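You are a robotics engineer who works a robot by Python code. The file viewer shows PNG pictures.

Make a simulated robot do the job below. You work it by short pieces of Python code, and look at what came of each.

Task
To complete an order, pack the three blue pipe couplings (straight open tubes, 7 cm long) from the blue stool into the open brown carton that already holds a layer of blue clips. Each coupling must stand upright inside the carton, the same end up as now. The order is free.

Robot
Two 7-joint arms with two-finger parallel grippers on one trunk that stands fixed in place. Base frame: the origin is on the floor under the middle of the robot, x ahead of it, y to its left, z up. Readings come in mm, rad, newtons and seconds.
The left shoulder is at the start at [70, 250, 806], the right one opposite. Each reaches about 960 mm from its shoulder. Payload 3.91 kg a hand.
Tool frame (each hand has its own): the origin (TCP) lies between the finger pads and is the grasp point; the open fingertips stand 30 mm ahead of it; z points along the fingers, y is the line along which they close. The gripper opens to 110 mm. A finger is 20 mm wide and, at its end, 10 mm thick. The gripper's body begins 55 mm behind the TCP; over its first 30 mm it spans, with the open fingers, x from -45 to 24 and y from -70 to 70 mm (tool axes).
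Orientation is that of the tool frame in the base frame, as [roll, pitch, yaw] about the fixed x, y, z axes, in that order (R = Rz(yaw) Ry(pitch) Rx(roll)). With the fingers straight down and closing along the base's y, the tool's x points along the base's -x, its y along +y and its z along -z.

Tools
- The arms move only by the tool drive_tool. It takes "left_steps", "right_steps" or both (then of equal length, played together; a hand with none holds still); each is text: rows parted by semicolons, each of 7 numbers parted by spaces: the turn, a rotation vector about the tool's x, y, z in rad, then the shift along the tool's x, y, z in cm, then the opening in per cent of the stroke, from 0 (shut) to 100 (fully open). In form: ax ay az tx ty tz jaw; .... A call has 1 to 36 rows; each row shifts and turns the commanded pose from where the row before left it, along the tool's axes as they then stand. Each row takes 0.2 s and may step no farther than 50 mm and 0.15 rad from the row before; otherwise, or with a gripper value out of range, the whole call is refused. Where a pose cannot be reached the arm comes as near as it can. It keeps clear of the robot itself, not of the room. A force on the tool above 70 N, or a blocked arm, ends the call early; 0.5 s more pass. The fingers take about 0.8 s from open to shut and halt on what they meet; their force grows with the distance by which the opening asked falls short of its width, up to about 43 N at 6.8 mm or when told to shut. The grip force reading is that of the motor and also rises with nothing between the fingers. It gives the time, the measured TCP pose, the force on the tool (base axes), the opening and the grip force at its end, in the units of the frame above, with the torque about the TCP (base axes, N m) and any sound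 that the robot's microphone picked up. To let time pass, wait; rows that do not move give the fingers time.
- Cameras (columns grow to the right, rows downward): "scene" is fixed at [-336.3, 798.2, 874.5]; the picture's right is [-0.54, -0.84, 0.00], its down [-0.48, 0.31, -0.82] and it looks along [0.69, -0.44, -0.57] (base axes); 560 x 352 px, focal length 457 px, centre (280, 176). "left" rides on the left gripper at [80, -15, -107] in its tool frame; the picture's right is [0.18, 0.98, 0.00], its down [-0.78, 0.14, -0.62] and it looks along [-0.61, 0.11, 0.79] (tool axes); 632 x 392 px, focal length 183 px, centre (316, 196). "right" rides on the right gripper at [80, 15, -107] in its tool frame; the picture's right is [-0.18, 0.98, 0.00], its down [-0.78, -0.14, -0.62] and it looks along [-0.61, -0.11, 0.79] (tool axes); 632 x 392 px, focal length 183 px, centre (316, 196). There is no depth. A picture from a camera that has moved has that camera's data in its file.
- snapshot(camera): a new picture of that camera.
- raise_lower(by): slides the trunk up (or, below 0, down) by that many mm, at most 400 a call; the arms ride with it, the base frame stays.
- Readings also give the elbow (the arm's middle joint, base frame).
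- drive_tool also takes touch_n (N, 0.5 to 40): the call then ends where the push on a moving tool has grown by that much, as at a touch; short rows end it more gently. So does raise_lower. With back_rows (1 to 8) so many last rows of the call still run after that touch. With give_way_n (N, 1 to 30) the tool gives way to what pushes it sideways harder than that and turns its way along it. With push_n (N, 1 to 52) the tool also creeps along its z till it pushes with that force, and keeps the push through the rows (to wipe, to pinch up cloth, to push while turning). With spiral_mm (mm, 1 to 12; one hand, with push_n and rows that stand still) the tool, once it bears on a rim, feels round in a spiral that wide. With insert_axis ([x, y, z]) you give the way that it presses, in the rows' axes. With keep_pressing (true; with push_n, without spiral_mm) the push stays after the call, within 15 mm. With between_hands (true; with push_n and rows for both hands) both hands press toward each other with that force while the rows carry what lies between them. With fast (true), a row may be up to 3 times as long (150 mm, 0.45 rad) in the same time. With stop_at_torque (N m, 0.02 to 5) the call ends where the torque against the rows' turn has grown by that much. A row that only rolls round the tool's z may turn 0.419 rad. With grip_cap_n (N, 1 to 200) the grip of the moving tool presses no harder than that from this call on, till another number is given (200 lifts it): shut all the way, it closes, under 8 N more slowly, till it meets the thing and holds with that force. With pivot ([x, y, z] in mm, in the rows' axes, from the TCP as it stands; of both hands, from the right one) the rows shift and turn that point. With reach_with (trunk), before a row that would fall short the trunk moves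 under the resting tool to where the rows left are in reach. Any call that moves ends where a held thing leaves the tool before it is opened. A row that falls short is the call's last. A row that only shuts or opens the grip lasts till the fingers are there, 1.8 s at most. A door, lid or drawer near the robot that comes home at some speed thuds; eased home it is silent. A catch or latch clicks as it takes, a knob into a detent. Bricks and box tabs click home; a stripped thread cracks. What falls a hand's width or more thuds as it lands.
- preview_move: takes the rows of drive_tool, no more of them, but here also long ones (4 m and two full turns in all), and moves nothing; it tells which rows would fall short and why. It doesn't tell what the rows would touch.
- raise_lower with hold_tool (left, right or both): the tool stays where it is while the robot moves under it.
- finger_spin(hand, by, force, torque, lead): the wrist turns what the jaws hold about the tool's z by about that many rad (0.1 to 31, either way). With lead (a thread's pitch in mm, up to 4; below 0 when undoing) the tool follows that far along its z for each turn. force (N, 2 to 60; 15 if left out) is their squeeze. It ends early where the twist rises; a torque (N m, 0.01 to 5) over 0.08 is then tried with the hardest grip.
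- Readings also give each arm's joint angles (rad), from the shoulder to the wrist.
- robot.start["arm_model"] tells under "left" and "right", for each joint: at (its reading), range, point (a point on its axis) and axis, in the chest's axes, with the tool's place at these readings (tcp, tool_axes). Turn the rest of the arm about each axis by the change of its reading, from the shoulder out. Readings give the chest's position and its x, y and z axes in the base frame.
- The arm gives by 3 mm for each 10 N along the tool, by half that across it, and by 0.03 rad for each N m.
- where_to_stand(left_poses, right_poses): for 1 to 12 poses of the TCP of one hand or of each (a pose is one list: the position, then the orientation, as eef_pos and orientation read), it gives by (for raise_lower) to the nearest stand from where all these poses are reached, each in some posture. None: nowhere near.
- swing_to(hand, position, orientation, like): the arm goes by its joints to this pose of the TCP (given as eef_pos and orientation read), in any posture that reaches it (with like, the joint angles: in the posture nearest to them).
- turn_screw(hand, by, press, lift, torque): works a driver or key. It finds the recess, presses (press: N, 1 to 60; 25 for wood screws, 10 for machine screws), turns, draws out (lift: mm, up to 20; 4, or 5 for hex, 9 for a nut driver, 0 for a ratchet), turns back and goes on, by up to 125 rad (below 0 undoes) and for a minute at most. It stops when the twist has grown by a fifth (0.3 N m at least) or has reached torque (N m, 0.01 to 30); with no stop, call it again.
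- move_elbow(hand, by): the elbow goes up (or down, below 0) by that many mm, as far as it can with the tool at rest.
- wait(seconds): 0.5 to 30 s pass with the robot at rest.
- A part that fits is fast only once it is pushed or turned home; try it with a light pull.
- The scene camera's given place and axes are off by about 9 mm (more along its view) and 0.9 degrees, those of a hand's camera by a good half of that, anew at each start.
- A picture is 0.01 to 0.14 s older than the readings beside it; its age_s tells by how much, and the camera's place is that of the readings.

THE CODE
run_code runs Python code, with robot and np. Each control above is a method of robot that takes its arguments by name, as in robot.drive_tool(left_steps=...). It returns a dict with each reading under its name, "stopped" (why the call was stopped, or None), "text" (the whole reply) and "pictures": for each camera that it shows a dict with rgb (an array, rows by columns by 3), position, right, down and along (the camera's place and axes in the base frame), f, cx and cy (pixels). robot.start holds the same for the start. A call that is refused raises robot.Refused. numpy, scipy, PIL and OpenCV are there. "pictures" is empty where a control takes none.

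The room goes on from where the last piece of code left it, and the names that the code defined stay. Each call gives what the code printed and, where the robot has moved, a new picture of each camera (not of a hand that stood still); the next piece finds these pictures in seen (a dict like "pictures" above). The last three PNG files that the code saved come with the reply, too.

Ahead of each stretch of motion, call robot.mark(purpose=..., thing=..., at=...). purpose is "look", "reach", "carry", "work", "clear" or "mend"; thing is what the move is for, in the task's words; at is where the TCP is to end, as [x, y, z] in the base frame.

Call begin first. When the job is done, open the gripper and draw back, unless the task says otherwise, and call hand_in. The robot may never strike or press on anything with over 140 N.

Request:
begin()

```text
The code runs in /workdir/runs/start0.
clock: 0.0
left_eef_pos: [319.0, 467.6, 482.1]
left_orientation: [-3.14, -0.003, -3.141]
left_force: [0.2, -0.1, -1.4]
left_wrist_torque: [-0.03, 0.0, -0.01]
left_opening: 110.4
left_finger_force: 0.0
left_joint angles: [0.148, 1.813, -0.761, 2.295, 1.335, -0.958, 0.686]
left_elbow: [75.1, 639.5, 894.0]
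right_eef_pos: [574.2, 63.8, 504.6]
right_orientation: [-3.14, -0.003, 3.14]
right_force: [-0.1, -0.7, -0.1]
right_wrist_torque: [-0.02, 0.05, 0.01]
right_opening: 110.2
right_finger_force: 0.1
right_joint angles: [1.325, 0.148, -1.527, 1.459, -1.815, 1.548, -1.834]
right_elbow: [456.5, -287.5, 709.8]
trunk travel left (down, up): [-241.0, 699.0]
chest position: [2.1, 1.2, 804.8]
chest axes: [[1.0, 0.0, -0.0031], [0.0, 1.0, -0.0019], [0.0031, 0.0019, 1.0]]
at 0 s; pictures: scene, right, left
```

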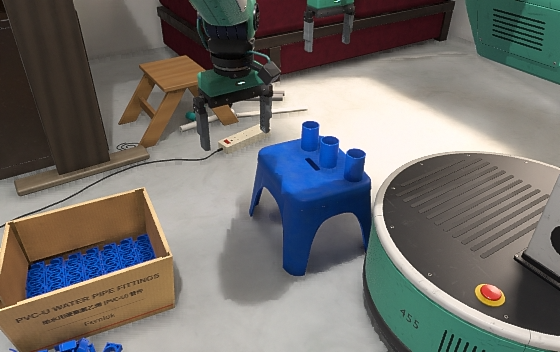

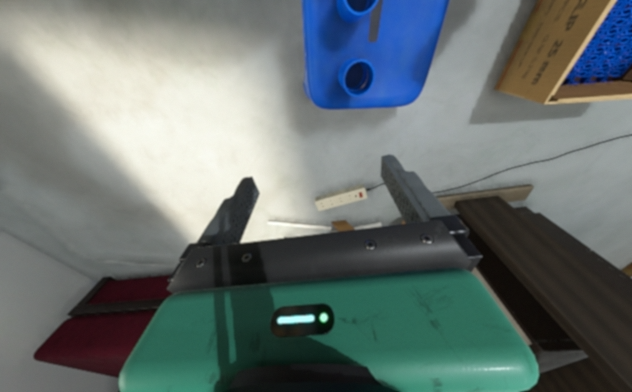

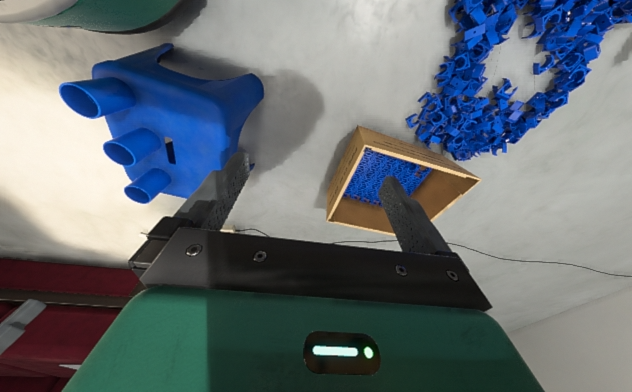

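```python
from PIL import Image
import json
S=robot.start
print(S.keys())
for k,p in S['pictures'].items():
    print(k,{a:(np.round(b,4).tolist() if a!='rgb' else b.shape) for a,b in p.items()})
    Image.fromarray(p['rgb']).resize((p['rgb'].shape[1]*3,p['rgb'].shape[0]*3),Image.BICUBIC).save(f's_{k}.png')
print(S['arm_model'])
print(S['text'])
```

```text
dict_keys(['stopped', 'text', 'clock', 'left_eef_pos', 'left_orientation', 'left_force', 'left_wrist_torque', 'left_opening', 'left_finger_force', 'left_joint angles', 'left_elbow', 'right_eef_pos', 'right_orientation', 'right_force', 'right_wrist_torque', 'right_opening', 'right_finger_force', 'right_joint angles', 'right_elbow', 'trunk travel left (down, up)', 'chest position', 'chest axes', 'pictures', 'arm_model'])
scene {'position': [-336.3, 798.2, 874.5], 'right': [-0.5404, -0.8414, 0.0], 'down': [-0.4799, 0.3082, -0.8214], 'along': [0.6911, -0.4439, -0.5704], 'f': 457.4, 'cx': 280.0, 'cy': 176.0, 'age_s': 0.096, 'rgb': (352, 560, 3)}
right {'position': [493.2, 78.6, 612.4], 'right': [0.1785, 0.9839, -0.0033], 'down': [0.7768, -0.1388, 0.6142], 'along': [0.6038, -0.1122, -0.7892], 'f': 182.7, 'cx': 316.0, 'cy': 196.0, 'age_s': 0.027, 'rgb': (392, 632, 3)}
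left {'position': [239.2, 453.1, 588.3], 'right': [-0.1773, 0.9842, -0.0019], 'down': [0.7763, 0.141, 0.6144], 'along': [0.605, 0.1074, -0.789], 'f': 182.7, 'cx': 316.0, 'cy': 196.0, 'age_s': 0.043, 'rgb': (392, 632, 3)}
{'left': {'at': [0.14748, 1.81427, -0.76114, 2.29476, 1.33518, -0.95801, 0.68661], 'range': [[-1.15192, 2.96706], [-0.40143, 2.56563], [-2.56563, 2.56563], [0.03491, 2.51327], [-2.86234, 2.86234], [-2.00713, 2.00713], [-3.00197, 3.00197]], 'point': [[67.5, 172.9, 0.9], [67.5, 248.5, 1.0], [63.2, 364.9, 29.8], [69.4, 639.8, 86.0], [154.9, 595.4, 14.4], [314.8, 465.3, -129.8], [315.1, 465.4, -184.8]], 'axis': [[0.0, -1.0, -0.0019], [0.9887, -0.0003, 0.1501], [0.0362, -0.9701, -0.2402], [-0.5764, 0.1761, -0.798], [-0.6356, 0.5171, 0.5732], [-0.6339, -0.7734, -0.0052], [-0.0051, -0.0026, 1.0]], 'slides': [False, False, False, False, False, False, False], 'tcp': [315.8, 465.7, -319.8], 'tool_axes': [[-1.0, 0.0, -0.0051], [0.0, 1.0, 0.0026], [0.0051, 0.0026, -1.0]]}, 'right': {'at': [1.32523, 0.148, -1.52734, 1.45875, -1.81462, 1.54881, -1.83382], 'range': [[-1.15192, 2.96706], [-0.40143, 2.56563], [-2.56563, 2.56563], [0.03491, 2.51327], [-2.86234, 2.86234], [-2.00713, 2.00713], [-3.00197, 3.00197]], 'point': [[67.5, -175.9, 0.2], [67.5, -251.5, 0.1], [182.7, -269.2, -28.5], [454.6, -290.6, -94.9], [504.2, -181.4, -101.7], [569.6, 61.5, -106.3], [569.8, 61.7, -161.3]], 'axis': [[0.0, -1.0, -0.0019], [-0.2401, 0.0018, -0.9707], [0.9601, -0.147, -0.2378], [0.2336, -0.0448, 0.9713], [0.2599, 0.9655, -0.018], [-0.9656, 0.2599, -0.0043], [0.0051, 0.0027, -1.0]], 'slides': [False, False, False, False, False, False, False], 'tcp': [570.5, 62.0, -296.3], 'tool_axes': [[-1.0, 0.0, -0.0051], [0.0, 1.0, 0.0027], [0.0051, 0.0027, -1.0]]}}
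clock: 0.0
left_eef_pos: [319.0, 467.6, 482.1]
left_orientation: [-3.14, -0.003, -3.141]
left_force: [0.2, -0.1, -1.4]
left_wrist_torque: [-0.03, 0.0, -0.01]
left_opening: 110.4
left_finger_force: 0.0
left_joint angles: [0.148, 1.813, -0.761, 2.295, 1.335, -0.958, 0.686]
left_elbow: [75.1, 639.5, 894.0]
right_eef_pos: [574.2, 63.8, 504.6]
right_orientation: [-3.14, -0.003, 3.14]
right_force: [-0.1, -0.7, -0.1]
right_wrist_torque: [-0.02, 0.05, 0.01]
right_opening: 110.2
right_finger_force: 0.1
right_joint angles: [1.325, 0.148, -1.527, 1.459, -1.815, 1.548, -1.834]
right_elbow: [456.5, -287.5, 709.8]
trunk travel left (down, up): [-241.0, 699.0]
chest position: [2.1, 1.2, 804.8]
chest axes: [[1.0, 0.0, -0.0031], [0.0, 1.0, -0.0019], [0.0031, 0.0019, 1.0]]
at 0 s; pictures: s_scene.png, s_right.png, s_left.png
```

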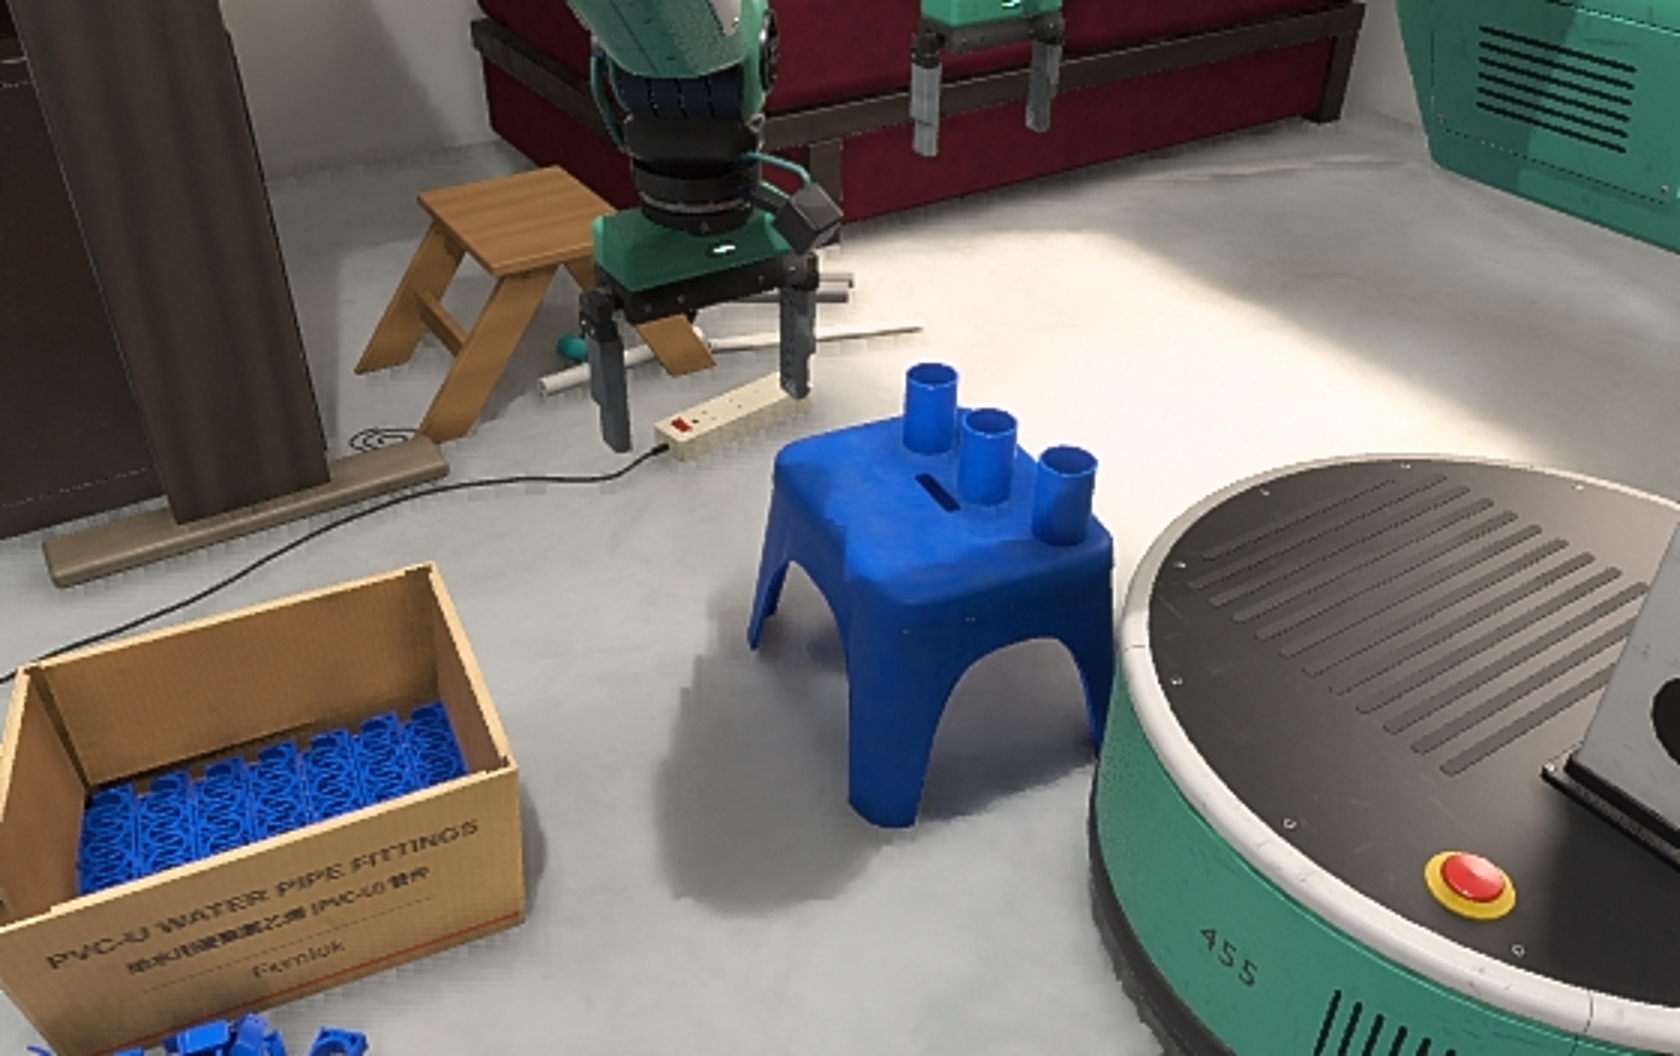

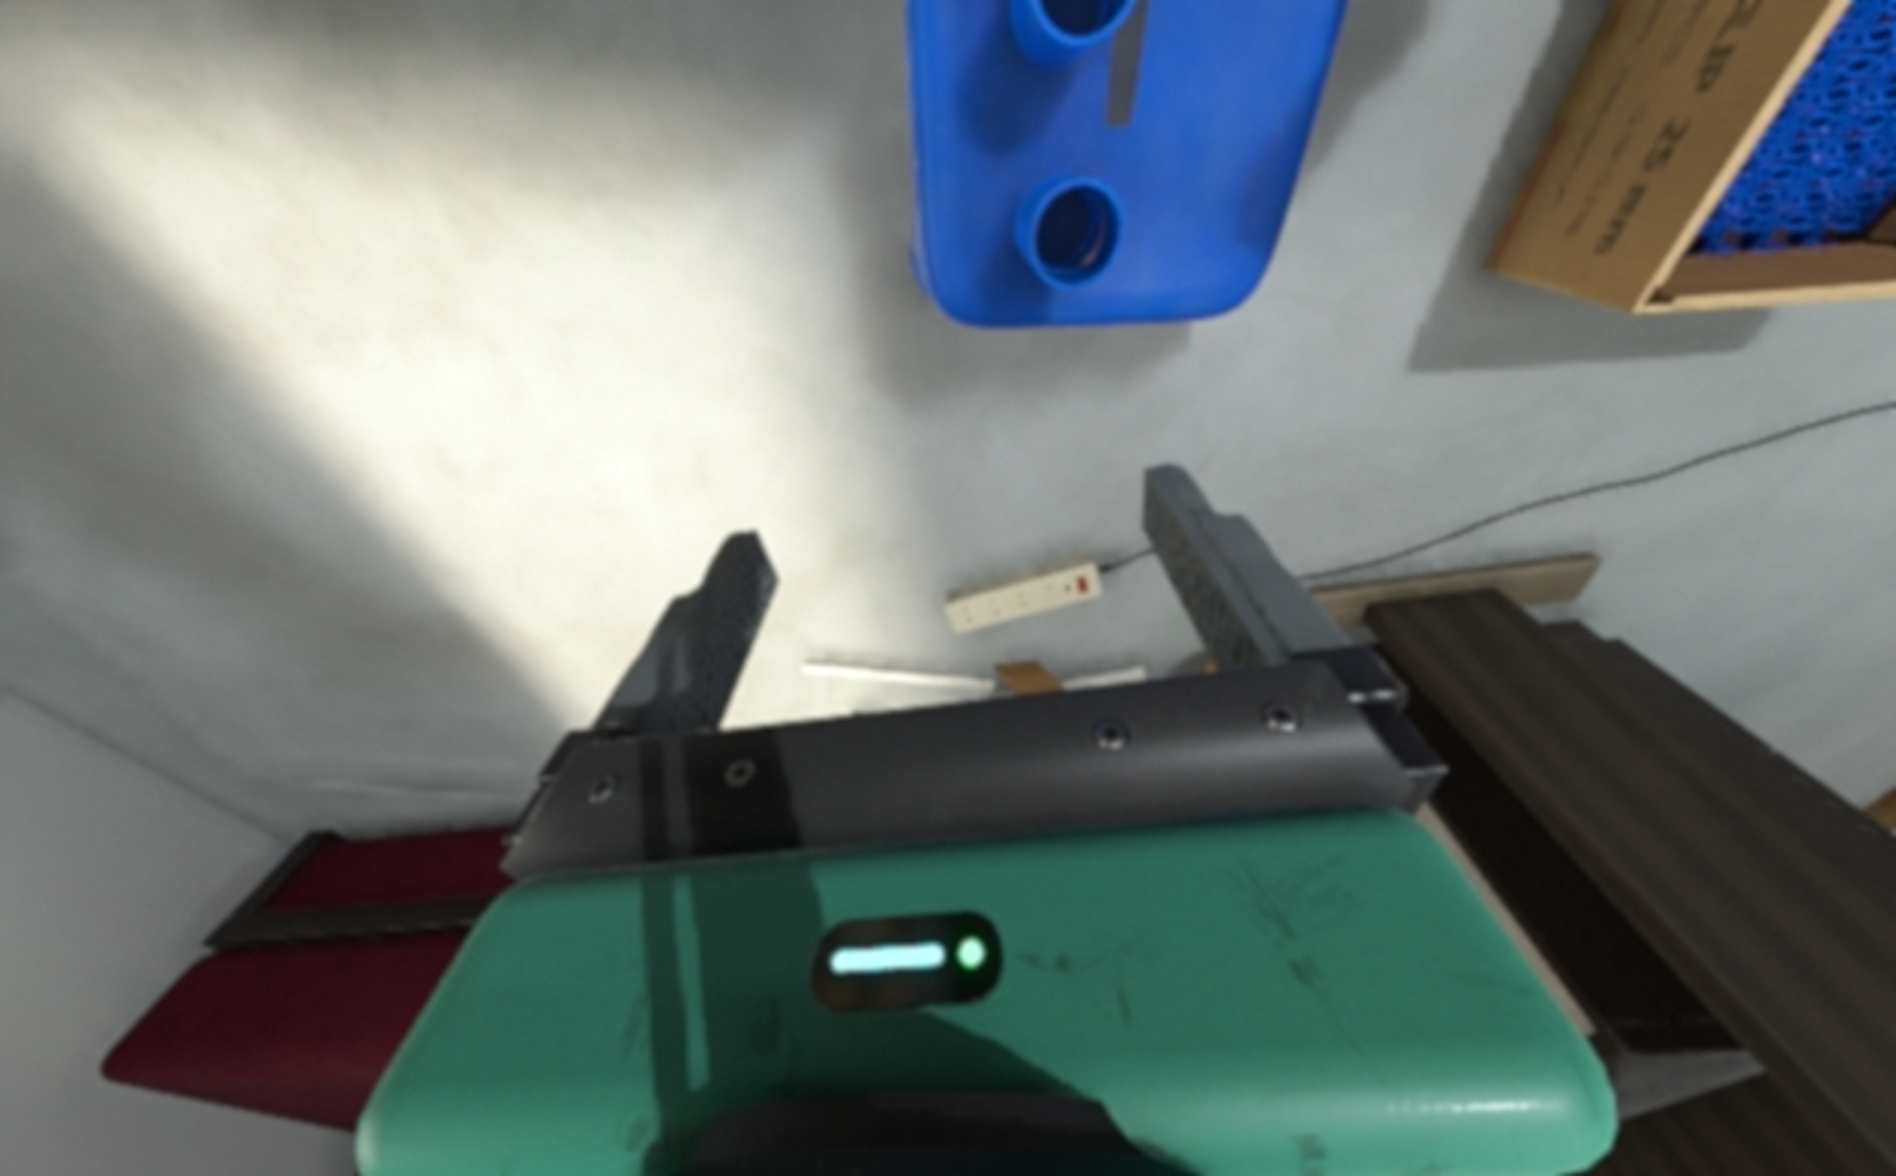

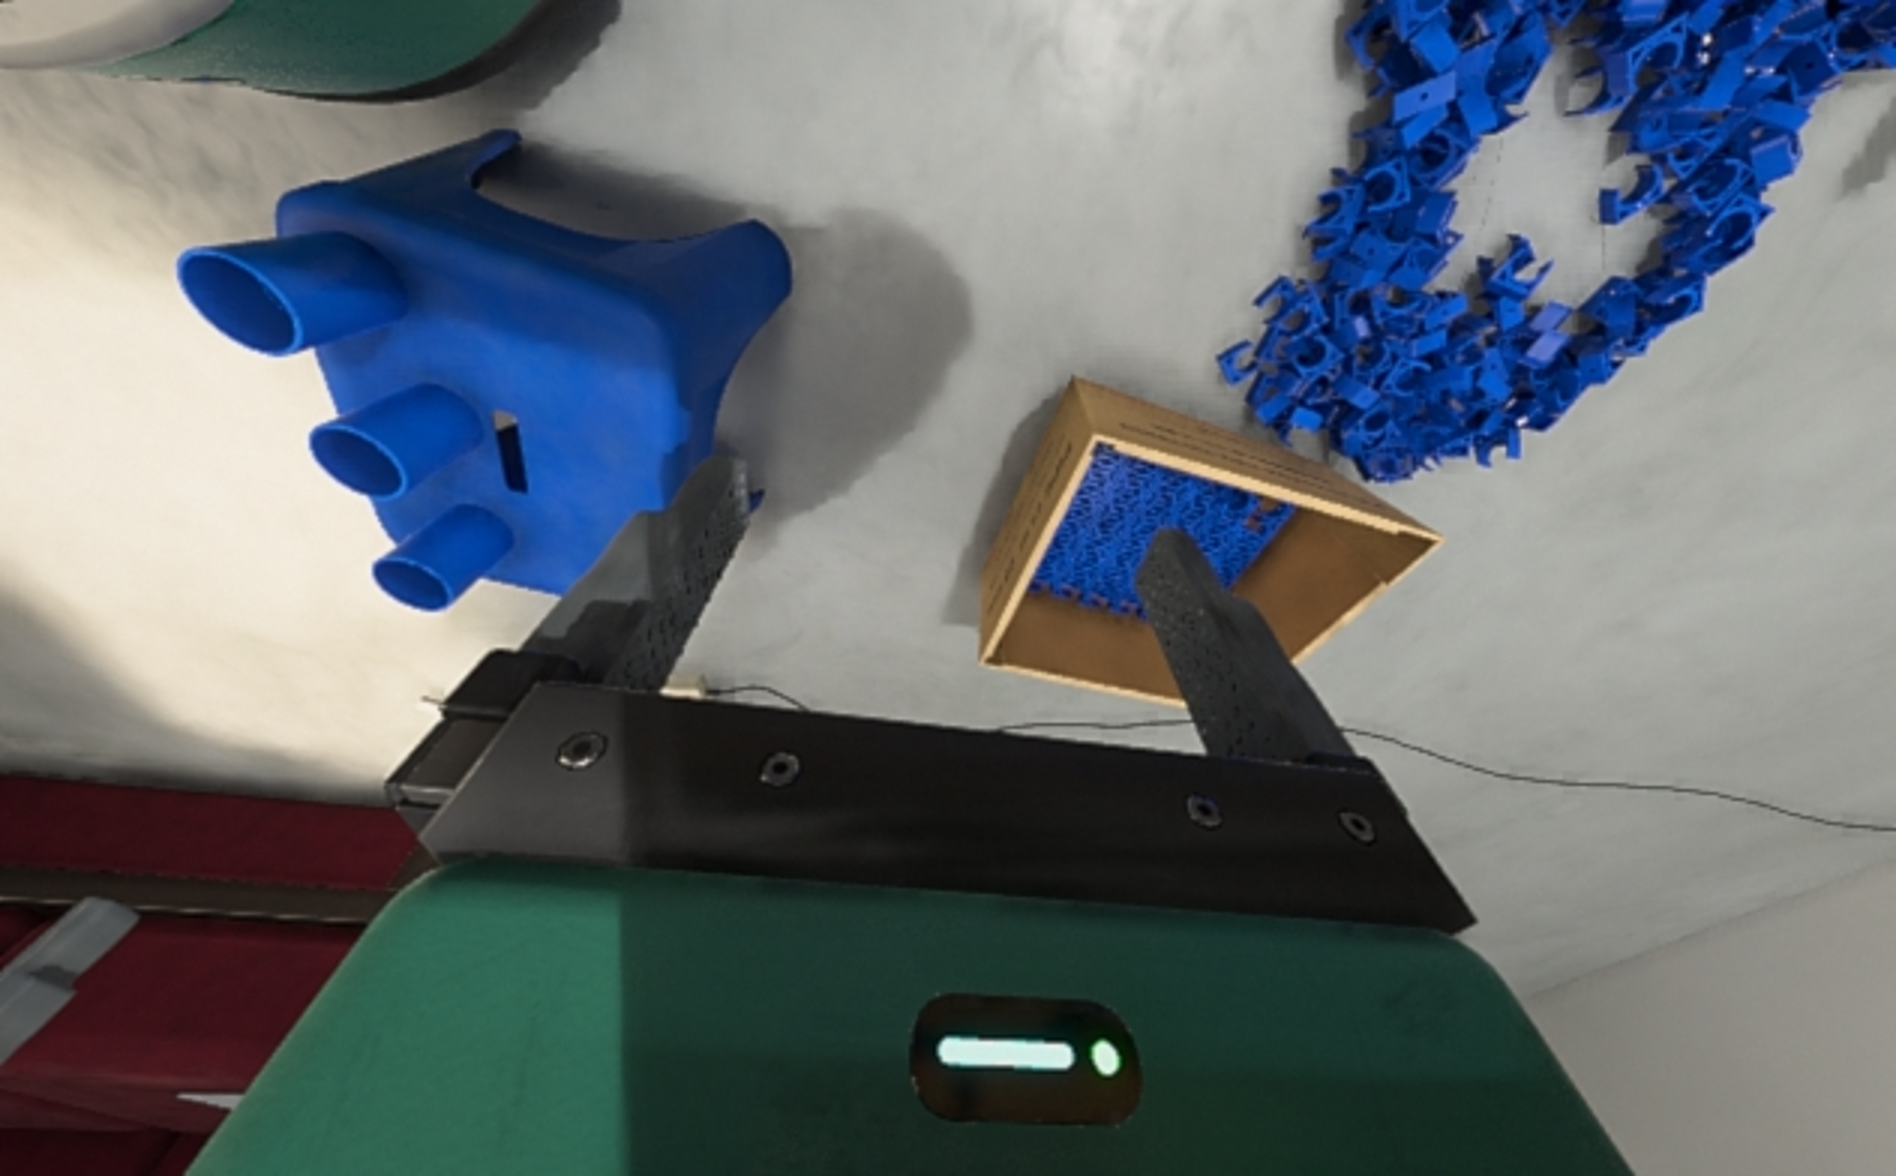

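```python
P0=S['pictures']
def ray(p,u,v):
    d=np.array(p['along'])+np.array(p['right'])*(u-p['cx'])/p['f']+np.array(p['down'])*(v-p['cy'])/p['f']
    return np.array(p['position'],float),d/np.linalg.norm(d)
def tri(obs):
    A=np.zeros((3,3));b=np.zeros(3);rs=[ray(*o) for o in obs]
    for o,d in rs:
        M=np.eye(3)-np.outer(d,d);A+=M;b+=M@o
    x=np.linalg.solve(A,b)
    return x.round(1),[round(float(np.linalg.norm(np.cross(x-o,d))),1) for o,d in rs]
def onz(p,u,v,z):
    o,d=ray(p,u,v);return (o+d*(z-o[2])/d[2]).round(1)
def proj(p,X):
    d=np.array(X,float)-np.array(p['position'])
    z=d@np.array(p['along'])
    return np.stack([p['cx']+p['f']*(d@np.array(p['right']))/z,p['cy']+p['f']*(d@np.array(p['down']))/z],-1)
sc,L,Rr=P0['scene'],P0['left'],P0['right']
def T3(*o): return tri([(p,u/3,v/3) for p,u,v in o])
print('A',T3((sc,931,374),(L,411,584),(Rr,1072,230)),T3((L,411,584),(Rr,1072,230)))
print('B',T3((sc,989,420),(L,357,459)))
print('C',T3((sc,1066,460),(L,240,300)))
print('rim far right',T3((sc,432,564),(L,980,662),(Rr,1637,310)))
print('rim near right',T3((sc,517,768),(L,1092,435)))
print('bot near right',T3((sc,524,920),(L,1074,376)), onz(sc,524/3,920/3,0),onz(L,1074/3,376/3,0))
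print('bot far right',onz(Rr,1487/3,266/3,0))
for z in (140,150,160,170):
    print(z,onz(sc,22/3,664/3,z),onz(L,1443/3,540/3,z))
```

```text
A (array([531.6, 135.4, 288.8]), [7.4, 5.4, 2.4]) (array([529.4, 132.2, 292. ]), [0.8, 0.8])
B (array([424.2, 159.4, 304.1]), [5.2, 5.2])
C (array([348.4, 140.1, 299.5]), [6.2, 6.2])
rim far right (array([672.7, 570.5, 157. ]), [6.1, 6.1, 0.8])
rim near right (array([395.7, 603.1, 158. ]), [4.6, 4.6])
bot near right (array([3.946e+02, 6.181e+02, 6.000e-01]), [6.4, 6.4]) [400.7 622.1   0. ] [390.4 613.    0. ]
bot far right [664.7 576.1   0. ]
140 [751.9 897.6 140. ] [439.3 975.4 140. ]
150 [737.1 896.3 150. ] [434.8 963.7 150. ]
160 [722.3 894.9 160. ] [430.3 952.1 160. ]
170 [707.4 893.6 170. ] [425.9 940.4 170. ]
at 0 s; pictures: none, as the robot has not moved
```

```python
from PIL import ImageDraw
def crop(p,box,s,name,pts=None,grid=10,gain=1.0):
    a=np.clip(p['rgb'].astype(float)*gain,0,255).astype(np.uint8)
    im=Image.fromarray(a).crop(box).resize(((box[2]-box[0])*s,(box[3]-box[1])*s),Image.BICUBIC)
    d=ImageDraw.Draw(im)
    if grid:
        for u in range((box[0]//grid+1)*grid,box[2],grid):
            d.line([((u-box[0])*s,0),((u-box[0])*s,8)],fill=(255,255,0));d.text(((u-box[0])*s+2,8),str(u),fill=(255,255,0))
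        for v in range((box[1]//grid+1)*grid,box[3],grid):
            d.line([(0,(v-box[1])*s),(8,(v-box[1])*s)],fill=(255,255,0));d.text((10,(v-box[1])*s-4),str(v),fill=(255,255,0))
    if pts is not None:
        for u,v in pts:
            x,y=(u-box[0])*s,(v-box[1])*s;d.ellipse([x-1.5,y-1.5,x+1.5,y+1.5],fill=(255,0,0))
    im.save(name)
crop(sc,(240,110,390,290),7,'a.png',gain=1.2)
crop(sc,(0,175,190,352),7,'b.png')
crop(L,(50,30,270,215),6,'c.png',gain=1.3)
```

```text
at 0 s; pictures: a.png, b.png, c.png
```

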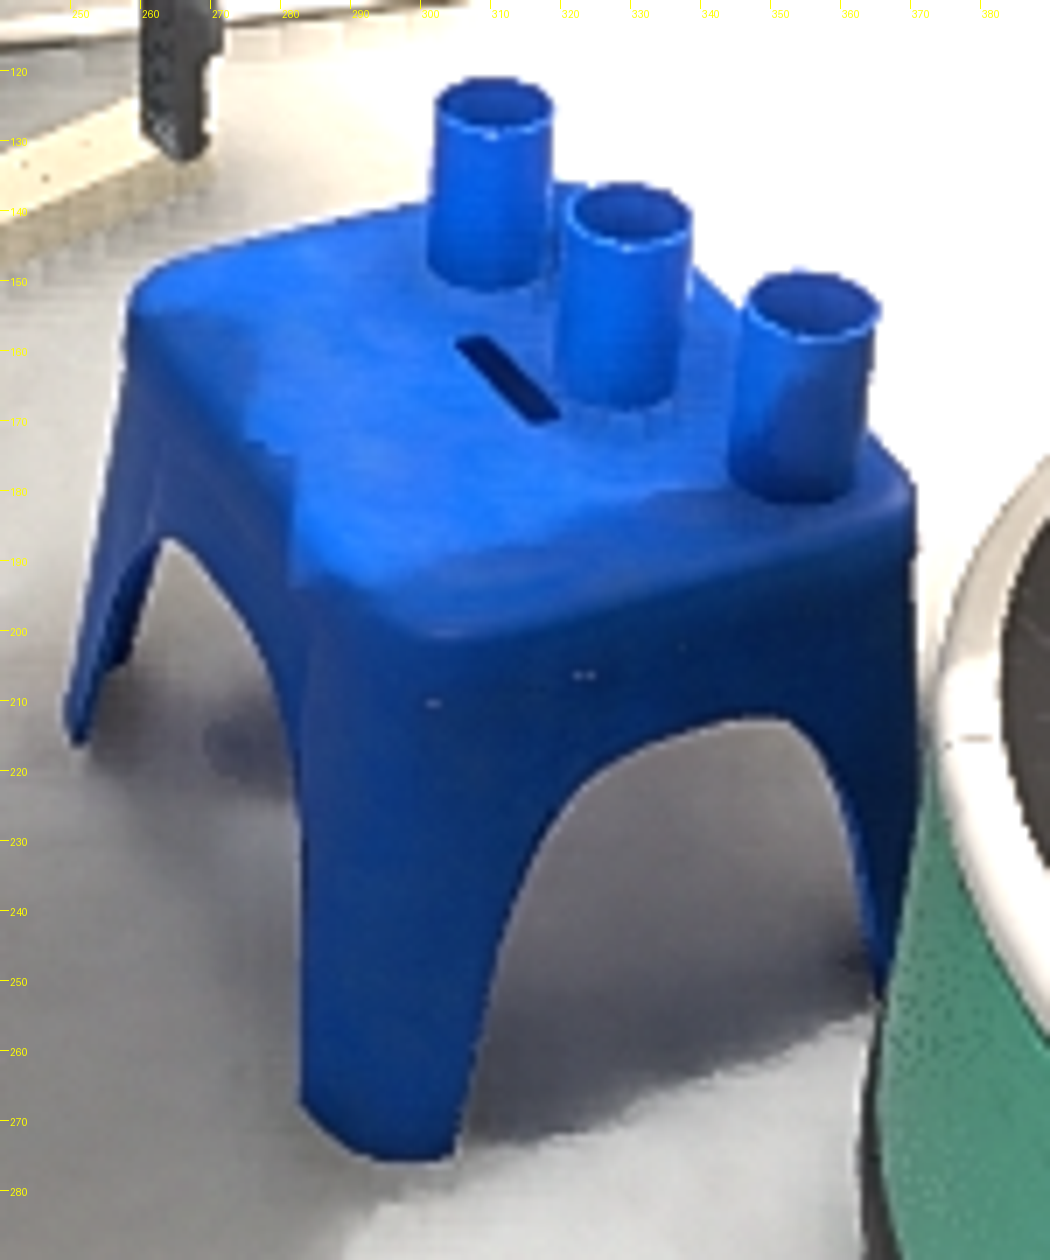

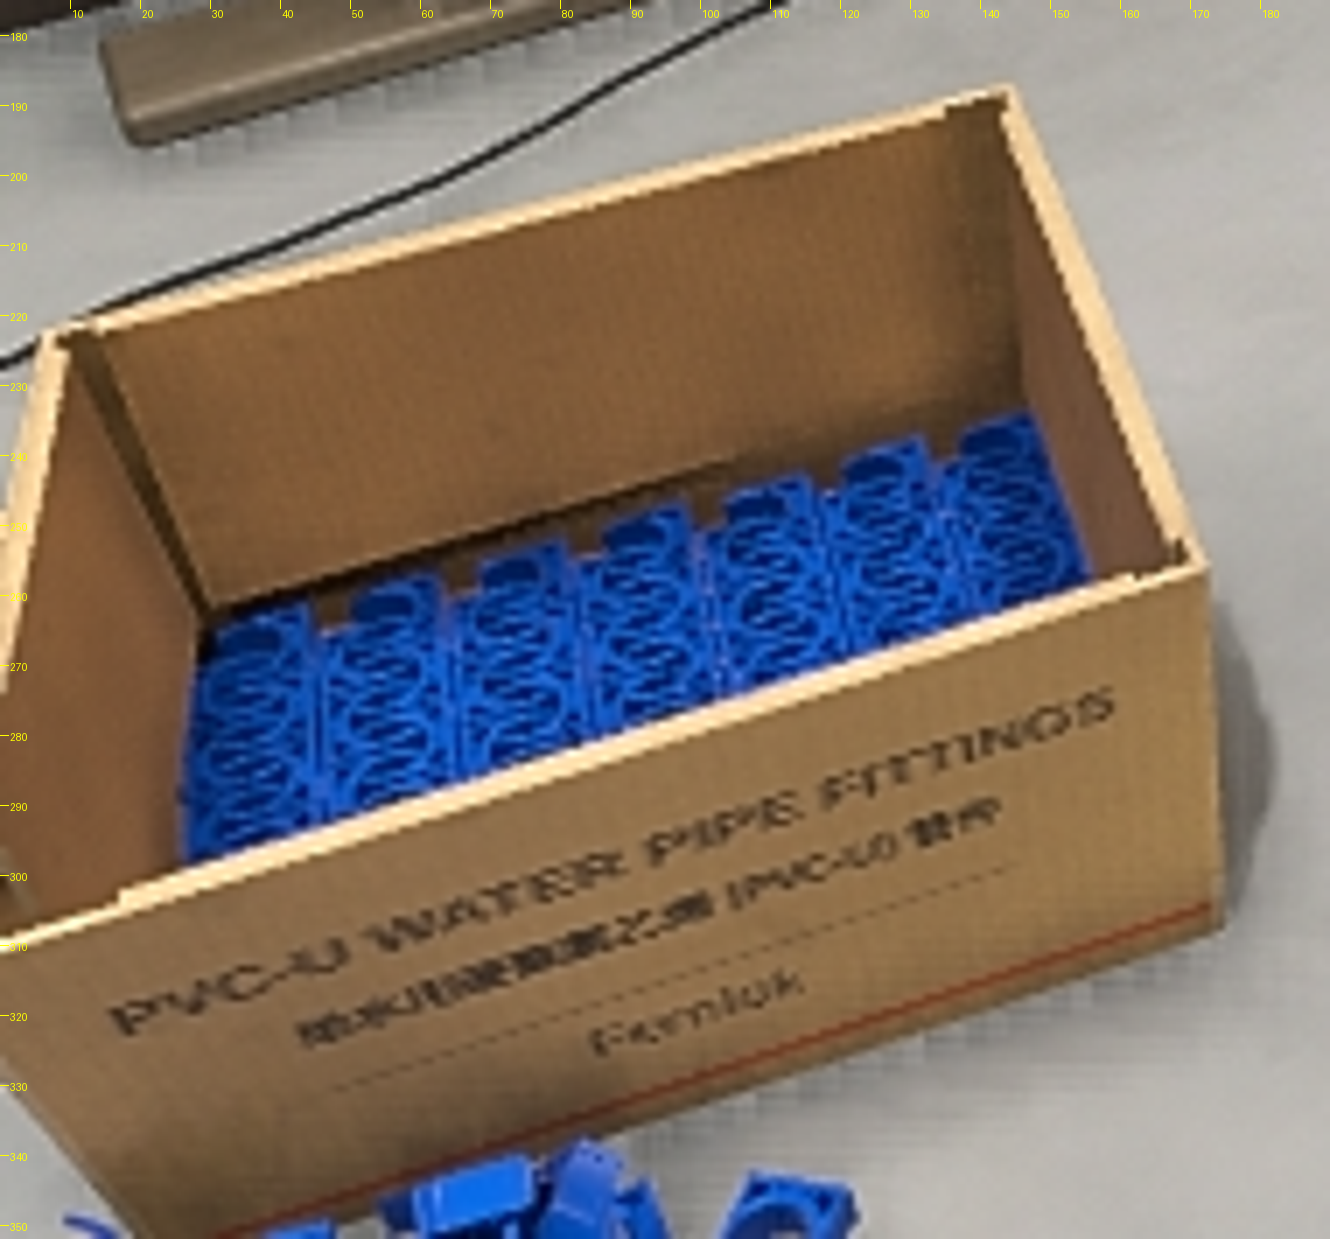

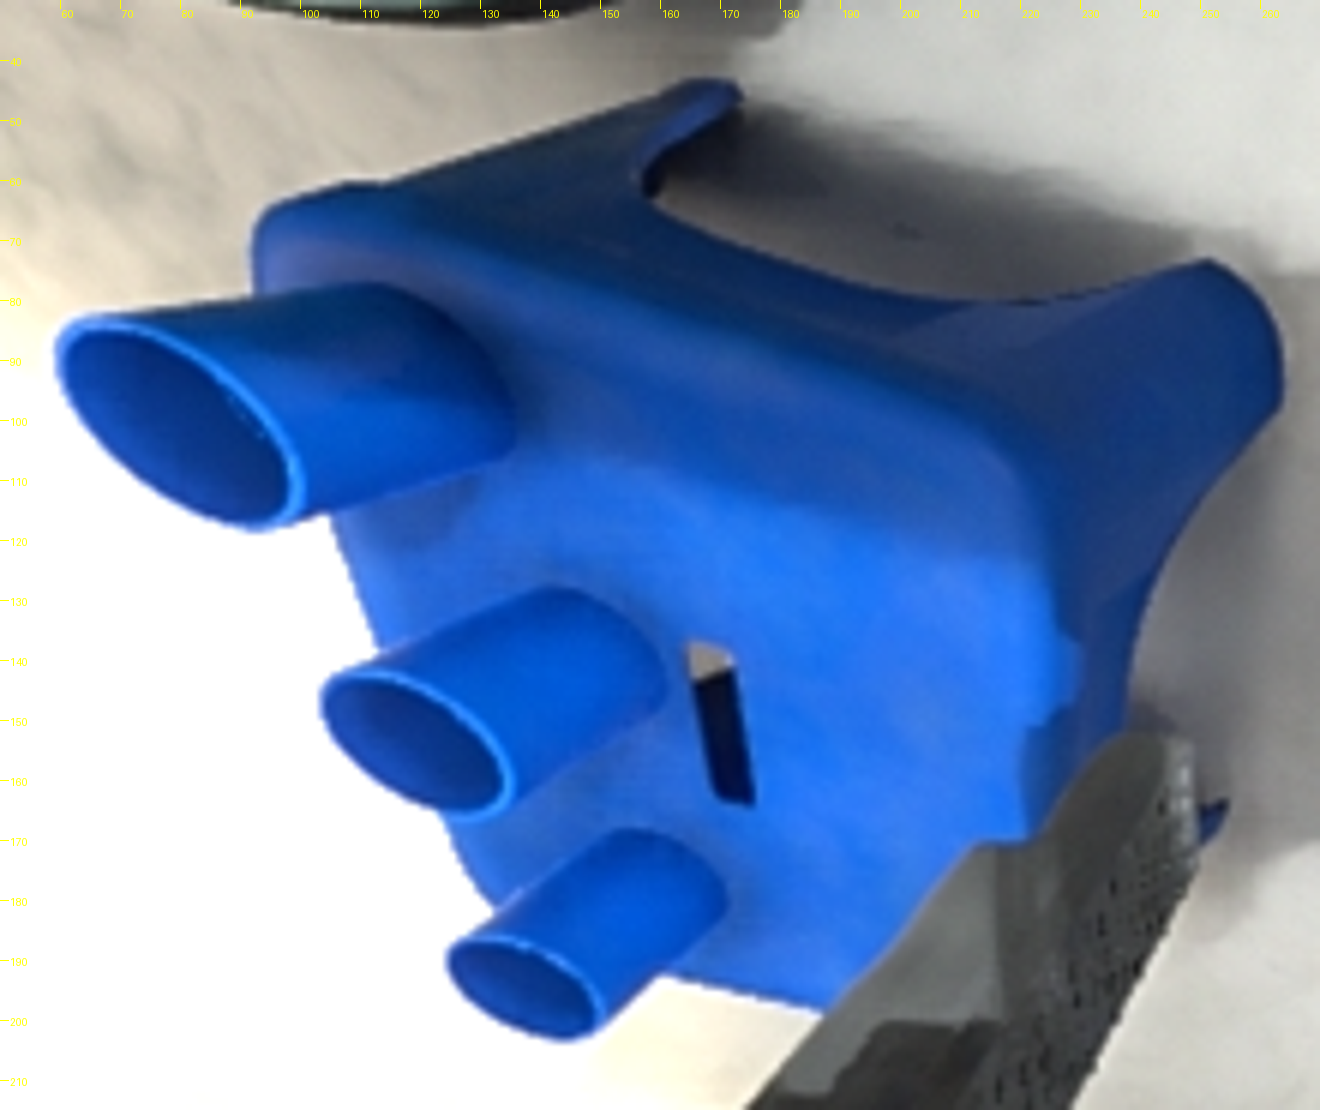

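```python
crop(L,(315,115,495,245),7,'a.png',gain=1.2)
crop(Rr,(295,0,632,120),5,'b.png',gain=1.2)
crop(sc,(180,0,370,160),7,'c.png',gain=1.2)
```

```text
at 0 s; pictures: a.png, b.png, c.png
```

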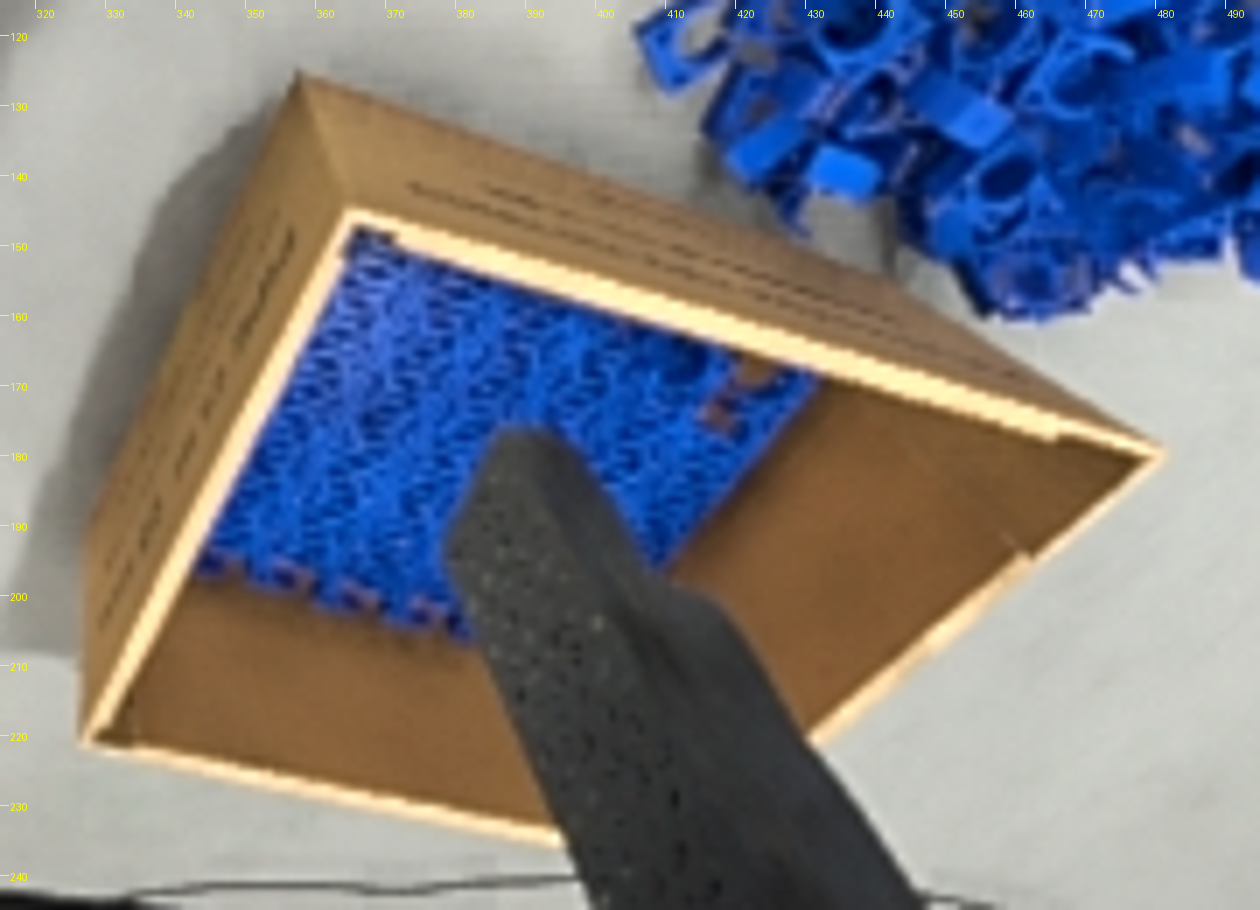

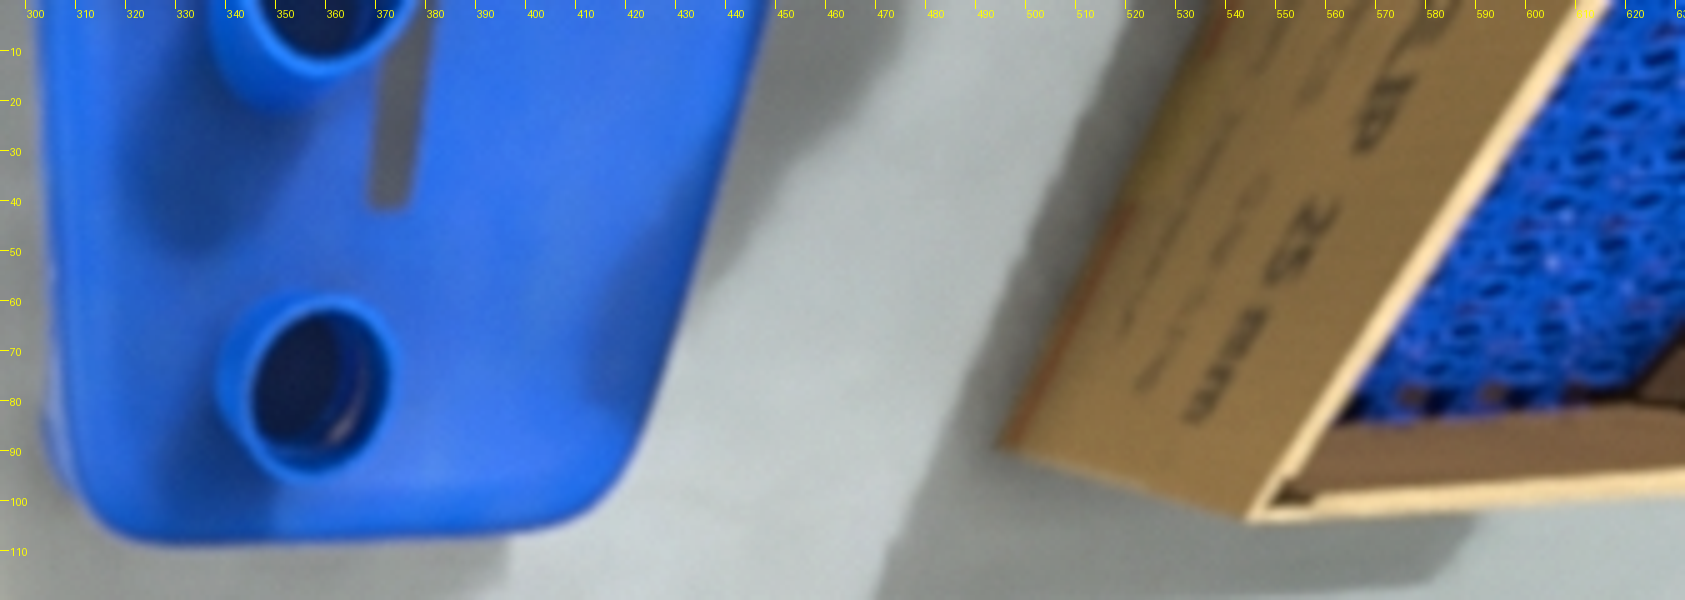

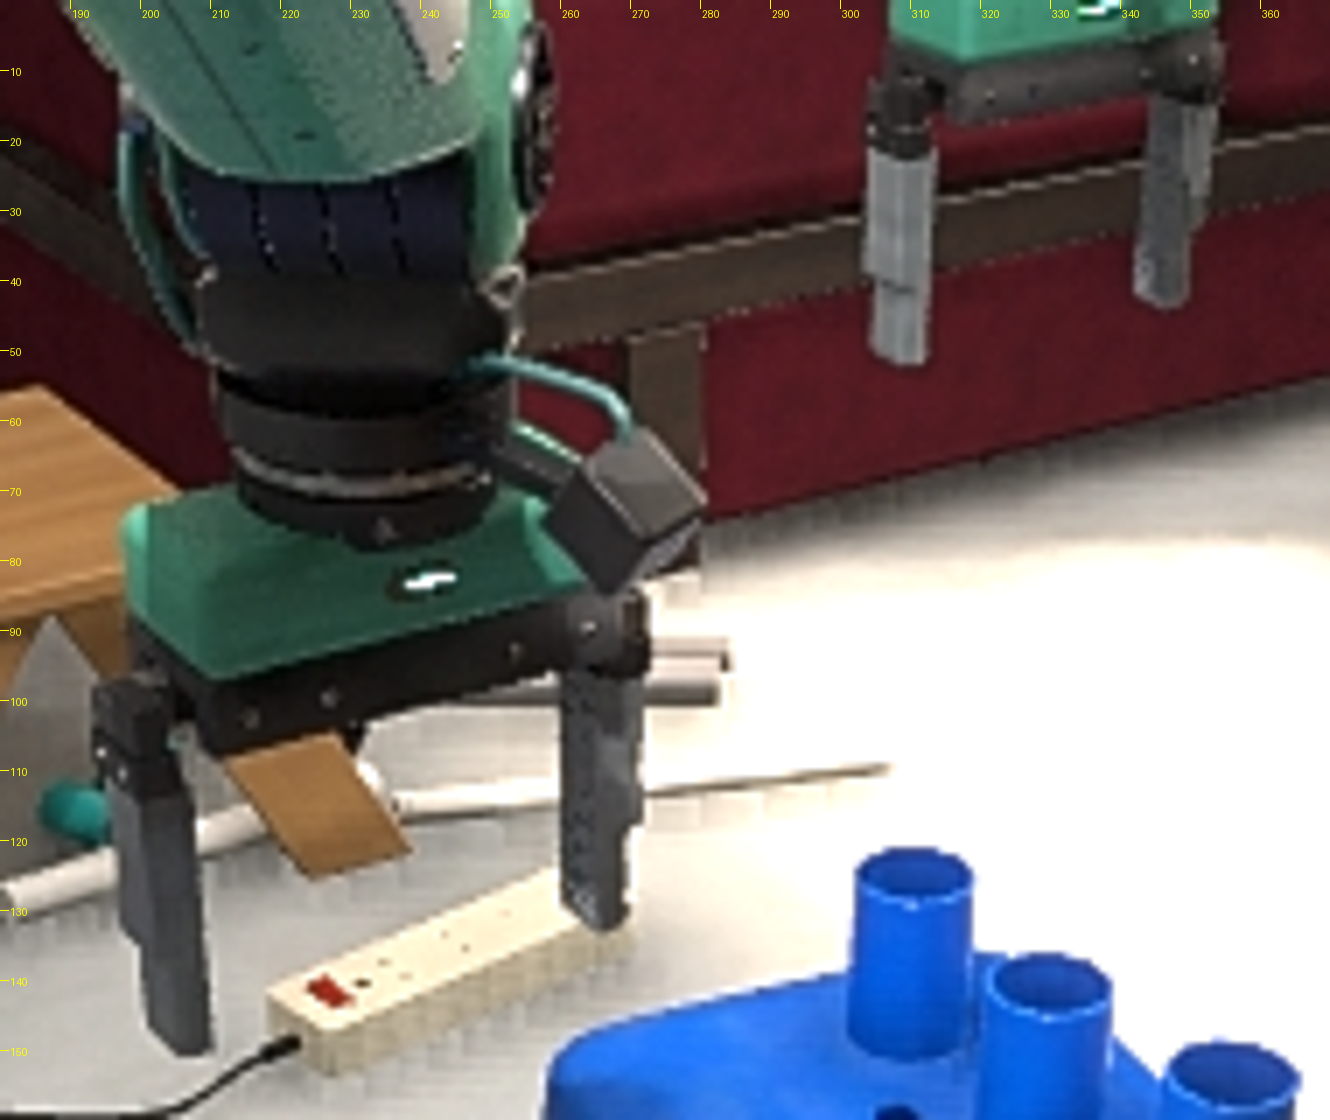

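```python
from scipy.optimize import least_squares
from scipy.spatial.transform import Rotation as Rot
def Rm(o): return Rot.from_euler('xyz',o).as_matrix()
def adj(p,d):
    # d: rotation (3) and shift (3) in the camera's own axes
    C=np.stack([p['right'],p['down'],p['along']],1).astype(float)
    C2=C@Rot.from_rotvec(d[:3]).as_matrix()
    q=dict(p);q['position']=np.array(p['position'])+C@d[3:6];q['right'],q['down'],q['along']=C2.T
    return q
def tipw(r,h,s): return np.array(r[h+'_eef_pos'])+Rm(r[h+'_orientation'])@np.array([0,s*(r[h+'_opening']/2+4.5),30])
obs={'A':{'s':(310.6,124.7),'l':(137.7,194.7),'r':(359.2,78)},
'B':{'s':(329.9,140.7),'l':(119.7,154)},'C':{'s':(356,153.7),'l':(80.3,100.6)},
'sf':{'s':(307.4,158.6),'l':(172.5,163.7),'r':(372.6,42)},'sn':{'s':(317.6,170),'l':(168.2,137.5)},
'FR':{'s':(144.6,187.3),'l':(326.3,221.4),'r':(544,104.4)},'NR':{'s':(173,256.4),'l':(364.7,144.7)},
'NRb':{'s':(175,307.4),'l':(357.7,124.9)},'FRb':{'r':(494,90)},'FL':{'s':(6.3,222.1)},'NL':{'l':(481.9,179.6)},
'sw':{'s':(227.1,141.7),'r':(361,194.7)}}
known=[(tipw(S,'left',1),(205.6,148.3)),(tipw(S,'left',-1),(265,130.6)),(tipw(S,'right',1),(308.6,50.7)),(tipw(S,'right',-1),(345.9,42.4))]
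def model(x):
    cams={'s':adj(sc,x[0:6]),'l':adj(L,x[6:12]),'r':adj(Rr,x[12:18])}
    y=x[18:];zt=y[0]
    pts={'A':[y[1],y[2],zt],'B':[y[3],y[4],zt],'C':[y[5],y[6],zt],'sf':[y[7],y[8],zt-70],'sn':[y[9],y[10],zt-70]}
    cx,cy,th,a,b,h=y[11:17];e1=np.array([np.cos(th),np.sin(th),0]);e2=np.array([-np.sin(th),np.cos(th),0]);c=np.array([cx,cy,0]);H=np.array([0,0,h])
    pts.update(FR=c+a*e1-b*e2+H,NR=c-a*e1-b*e2+H,NRb=c-a*e1-b*e2,FRb=c+a*e1-b*e2,FL=c+a*e1+b*e2+H,NL=c-a*e1+b*e2+H,sw=y[17:20])
    return cams,pts
def res(x):
    cams,pts=model(x);r=[]
    for k,o in obs.items():
        for c,uv in o.items(): r+=list((proj(cams[c],pts[k])-uv)/0.6)
    for X,uv in known: r+=list((proj(cams['s'],X)-uv)/1.0)
    r+=list(x[0:3]/0.01)+list(x[3:6]/6)+list(x[6:9]/0.006)+list(x[9:12]/3)+list(x[12:15]/0.006)+list(x[15:18]/3)
    return np.array(r)
x0=np.r_[np.zeros(18),295,530,133,424,159,348,140,480,190,420,190,560,760,-0.12,140,170,158,1100,200,30]
f=least_squares(res,x0,x_scale='jac');X0=f.x
np.set_printoptions(suppress=True,precision=3,linewidth=160)
print(f.cost,X0[:18].reshape(3,6));print(X0[18:]);print(np.sqrt(np.diag(np.linalg.inv(f.jac.T@f.jac)))[18:]);print(f.fun.round(1))
cams,pts=model(X0)
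for k,v in pts.items():print(k,np.round(v,1))
for k,w in (('A',118/7),('B',126/7),('C',134/7)):
    print(k,w*((np.array(pts[k])-cams['s']['position'])@cams['s']['along'])/457.4)
```

```text
105.14184044977964 [[-0.001  0.004 -0.015  3.672 -3.168  1.719]
 [ 0.001 -0.018 -0.007  6.877 -0.996 12.358]
 [-0.008 -0.002 -0.008 -0.038 -1.124 -3.43 ]]
[287.529 532.342 134.46  440.906 140.476 358.374 123.73  493.283 169.872 430.184 180.618 550.688 746.749  -0.126 139.99  164.601 157.634 973.701 175.214
  25.062]
[1.865 2.349 1.809 2.428 2.097 2.123 2.137 2.303 1.758 2.385 1.929 2.927 2.572 0.005 1.117 1.057 1.455 6.799 3.127 5.188]
[ 0.4  1.1  0.4 -0.6 -0.1  0.5 -0.   0.1 -0.   0.1  0.1  0.1  0.   0.1 -0.3 -1.5 -0.5  0.7  0.2 -0.7  0.5  0.3  0.2  0.3  0.   1.2  2.6  1.8  1.5 -1.9 -3.2
  1.9  4.1 -1.3  6.9 -3.6 -1.5 -1.7 -2.4  2.1 -2.9 -1.1 -4.4  0.6  0.3  0.3  0.3  0.4  0.  -0.7 -1.5 -0.1  0.1  1.3 -0.3  1.7 -0.1  0.4 -1.5  0.6 -0.5  0.3
  0.2 -3.  -1.2  2.3 -0.3  4.1 -1.4 -0.4 -1.4 -0.  -0.4 -1.1]
A [532.3 134.5 287.5]
B [440.9 140.5 287.5]
C [358.4 123.7 287.5]
sf [493.3 169.9 217.5]
sn [430.2 180.6 217.5]
FR [668.8 565.8 157.6]
NR [391.1 601.1 157.6]
NRb [391.1 601.1   0. ]
FRb [668.8 565.8   0. ]
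FL [710.3 892.4 157.6]
NL [432.6 927.7 157.6]
sw [973.7 175.2  25.1]
A 45.26547330394105
B 45.75057572807004
C 46.589799662704124
at 0 s; pictures: none, as the robot has not moved
```

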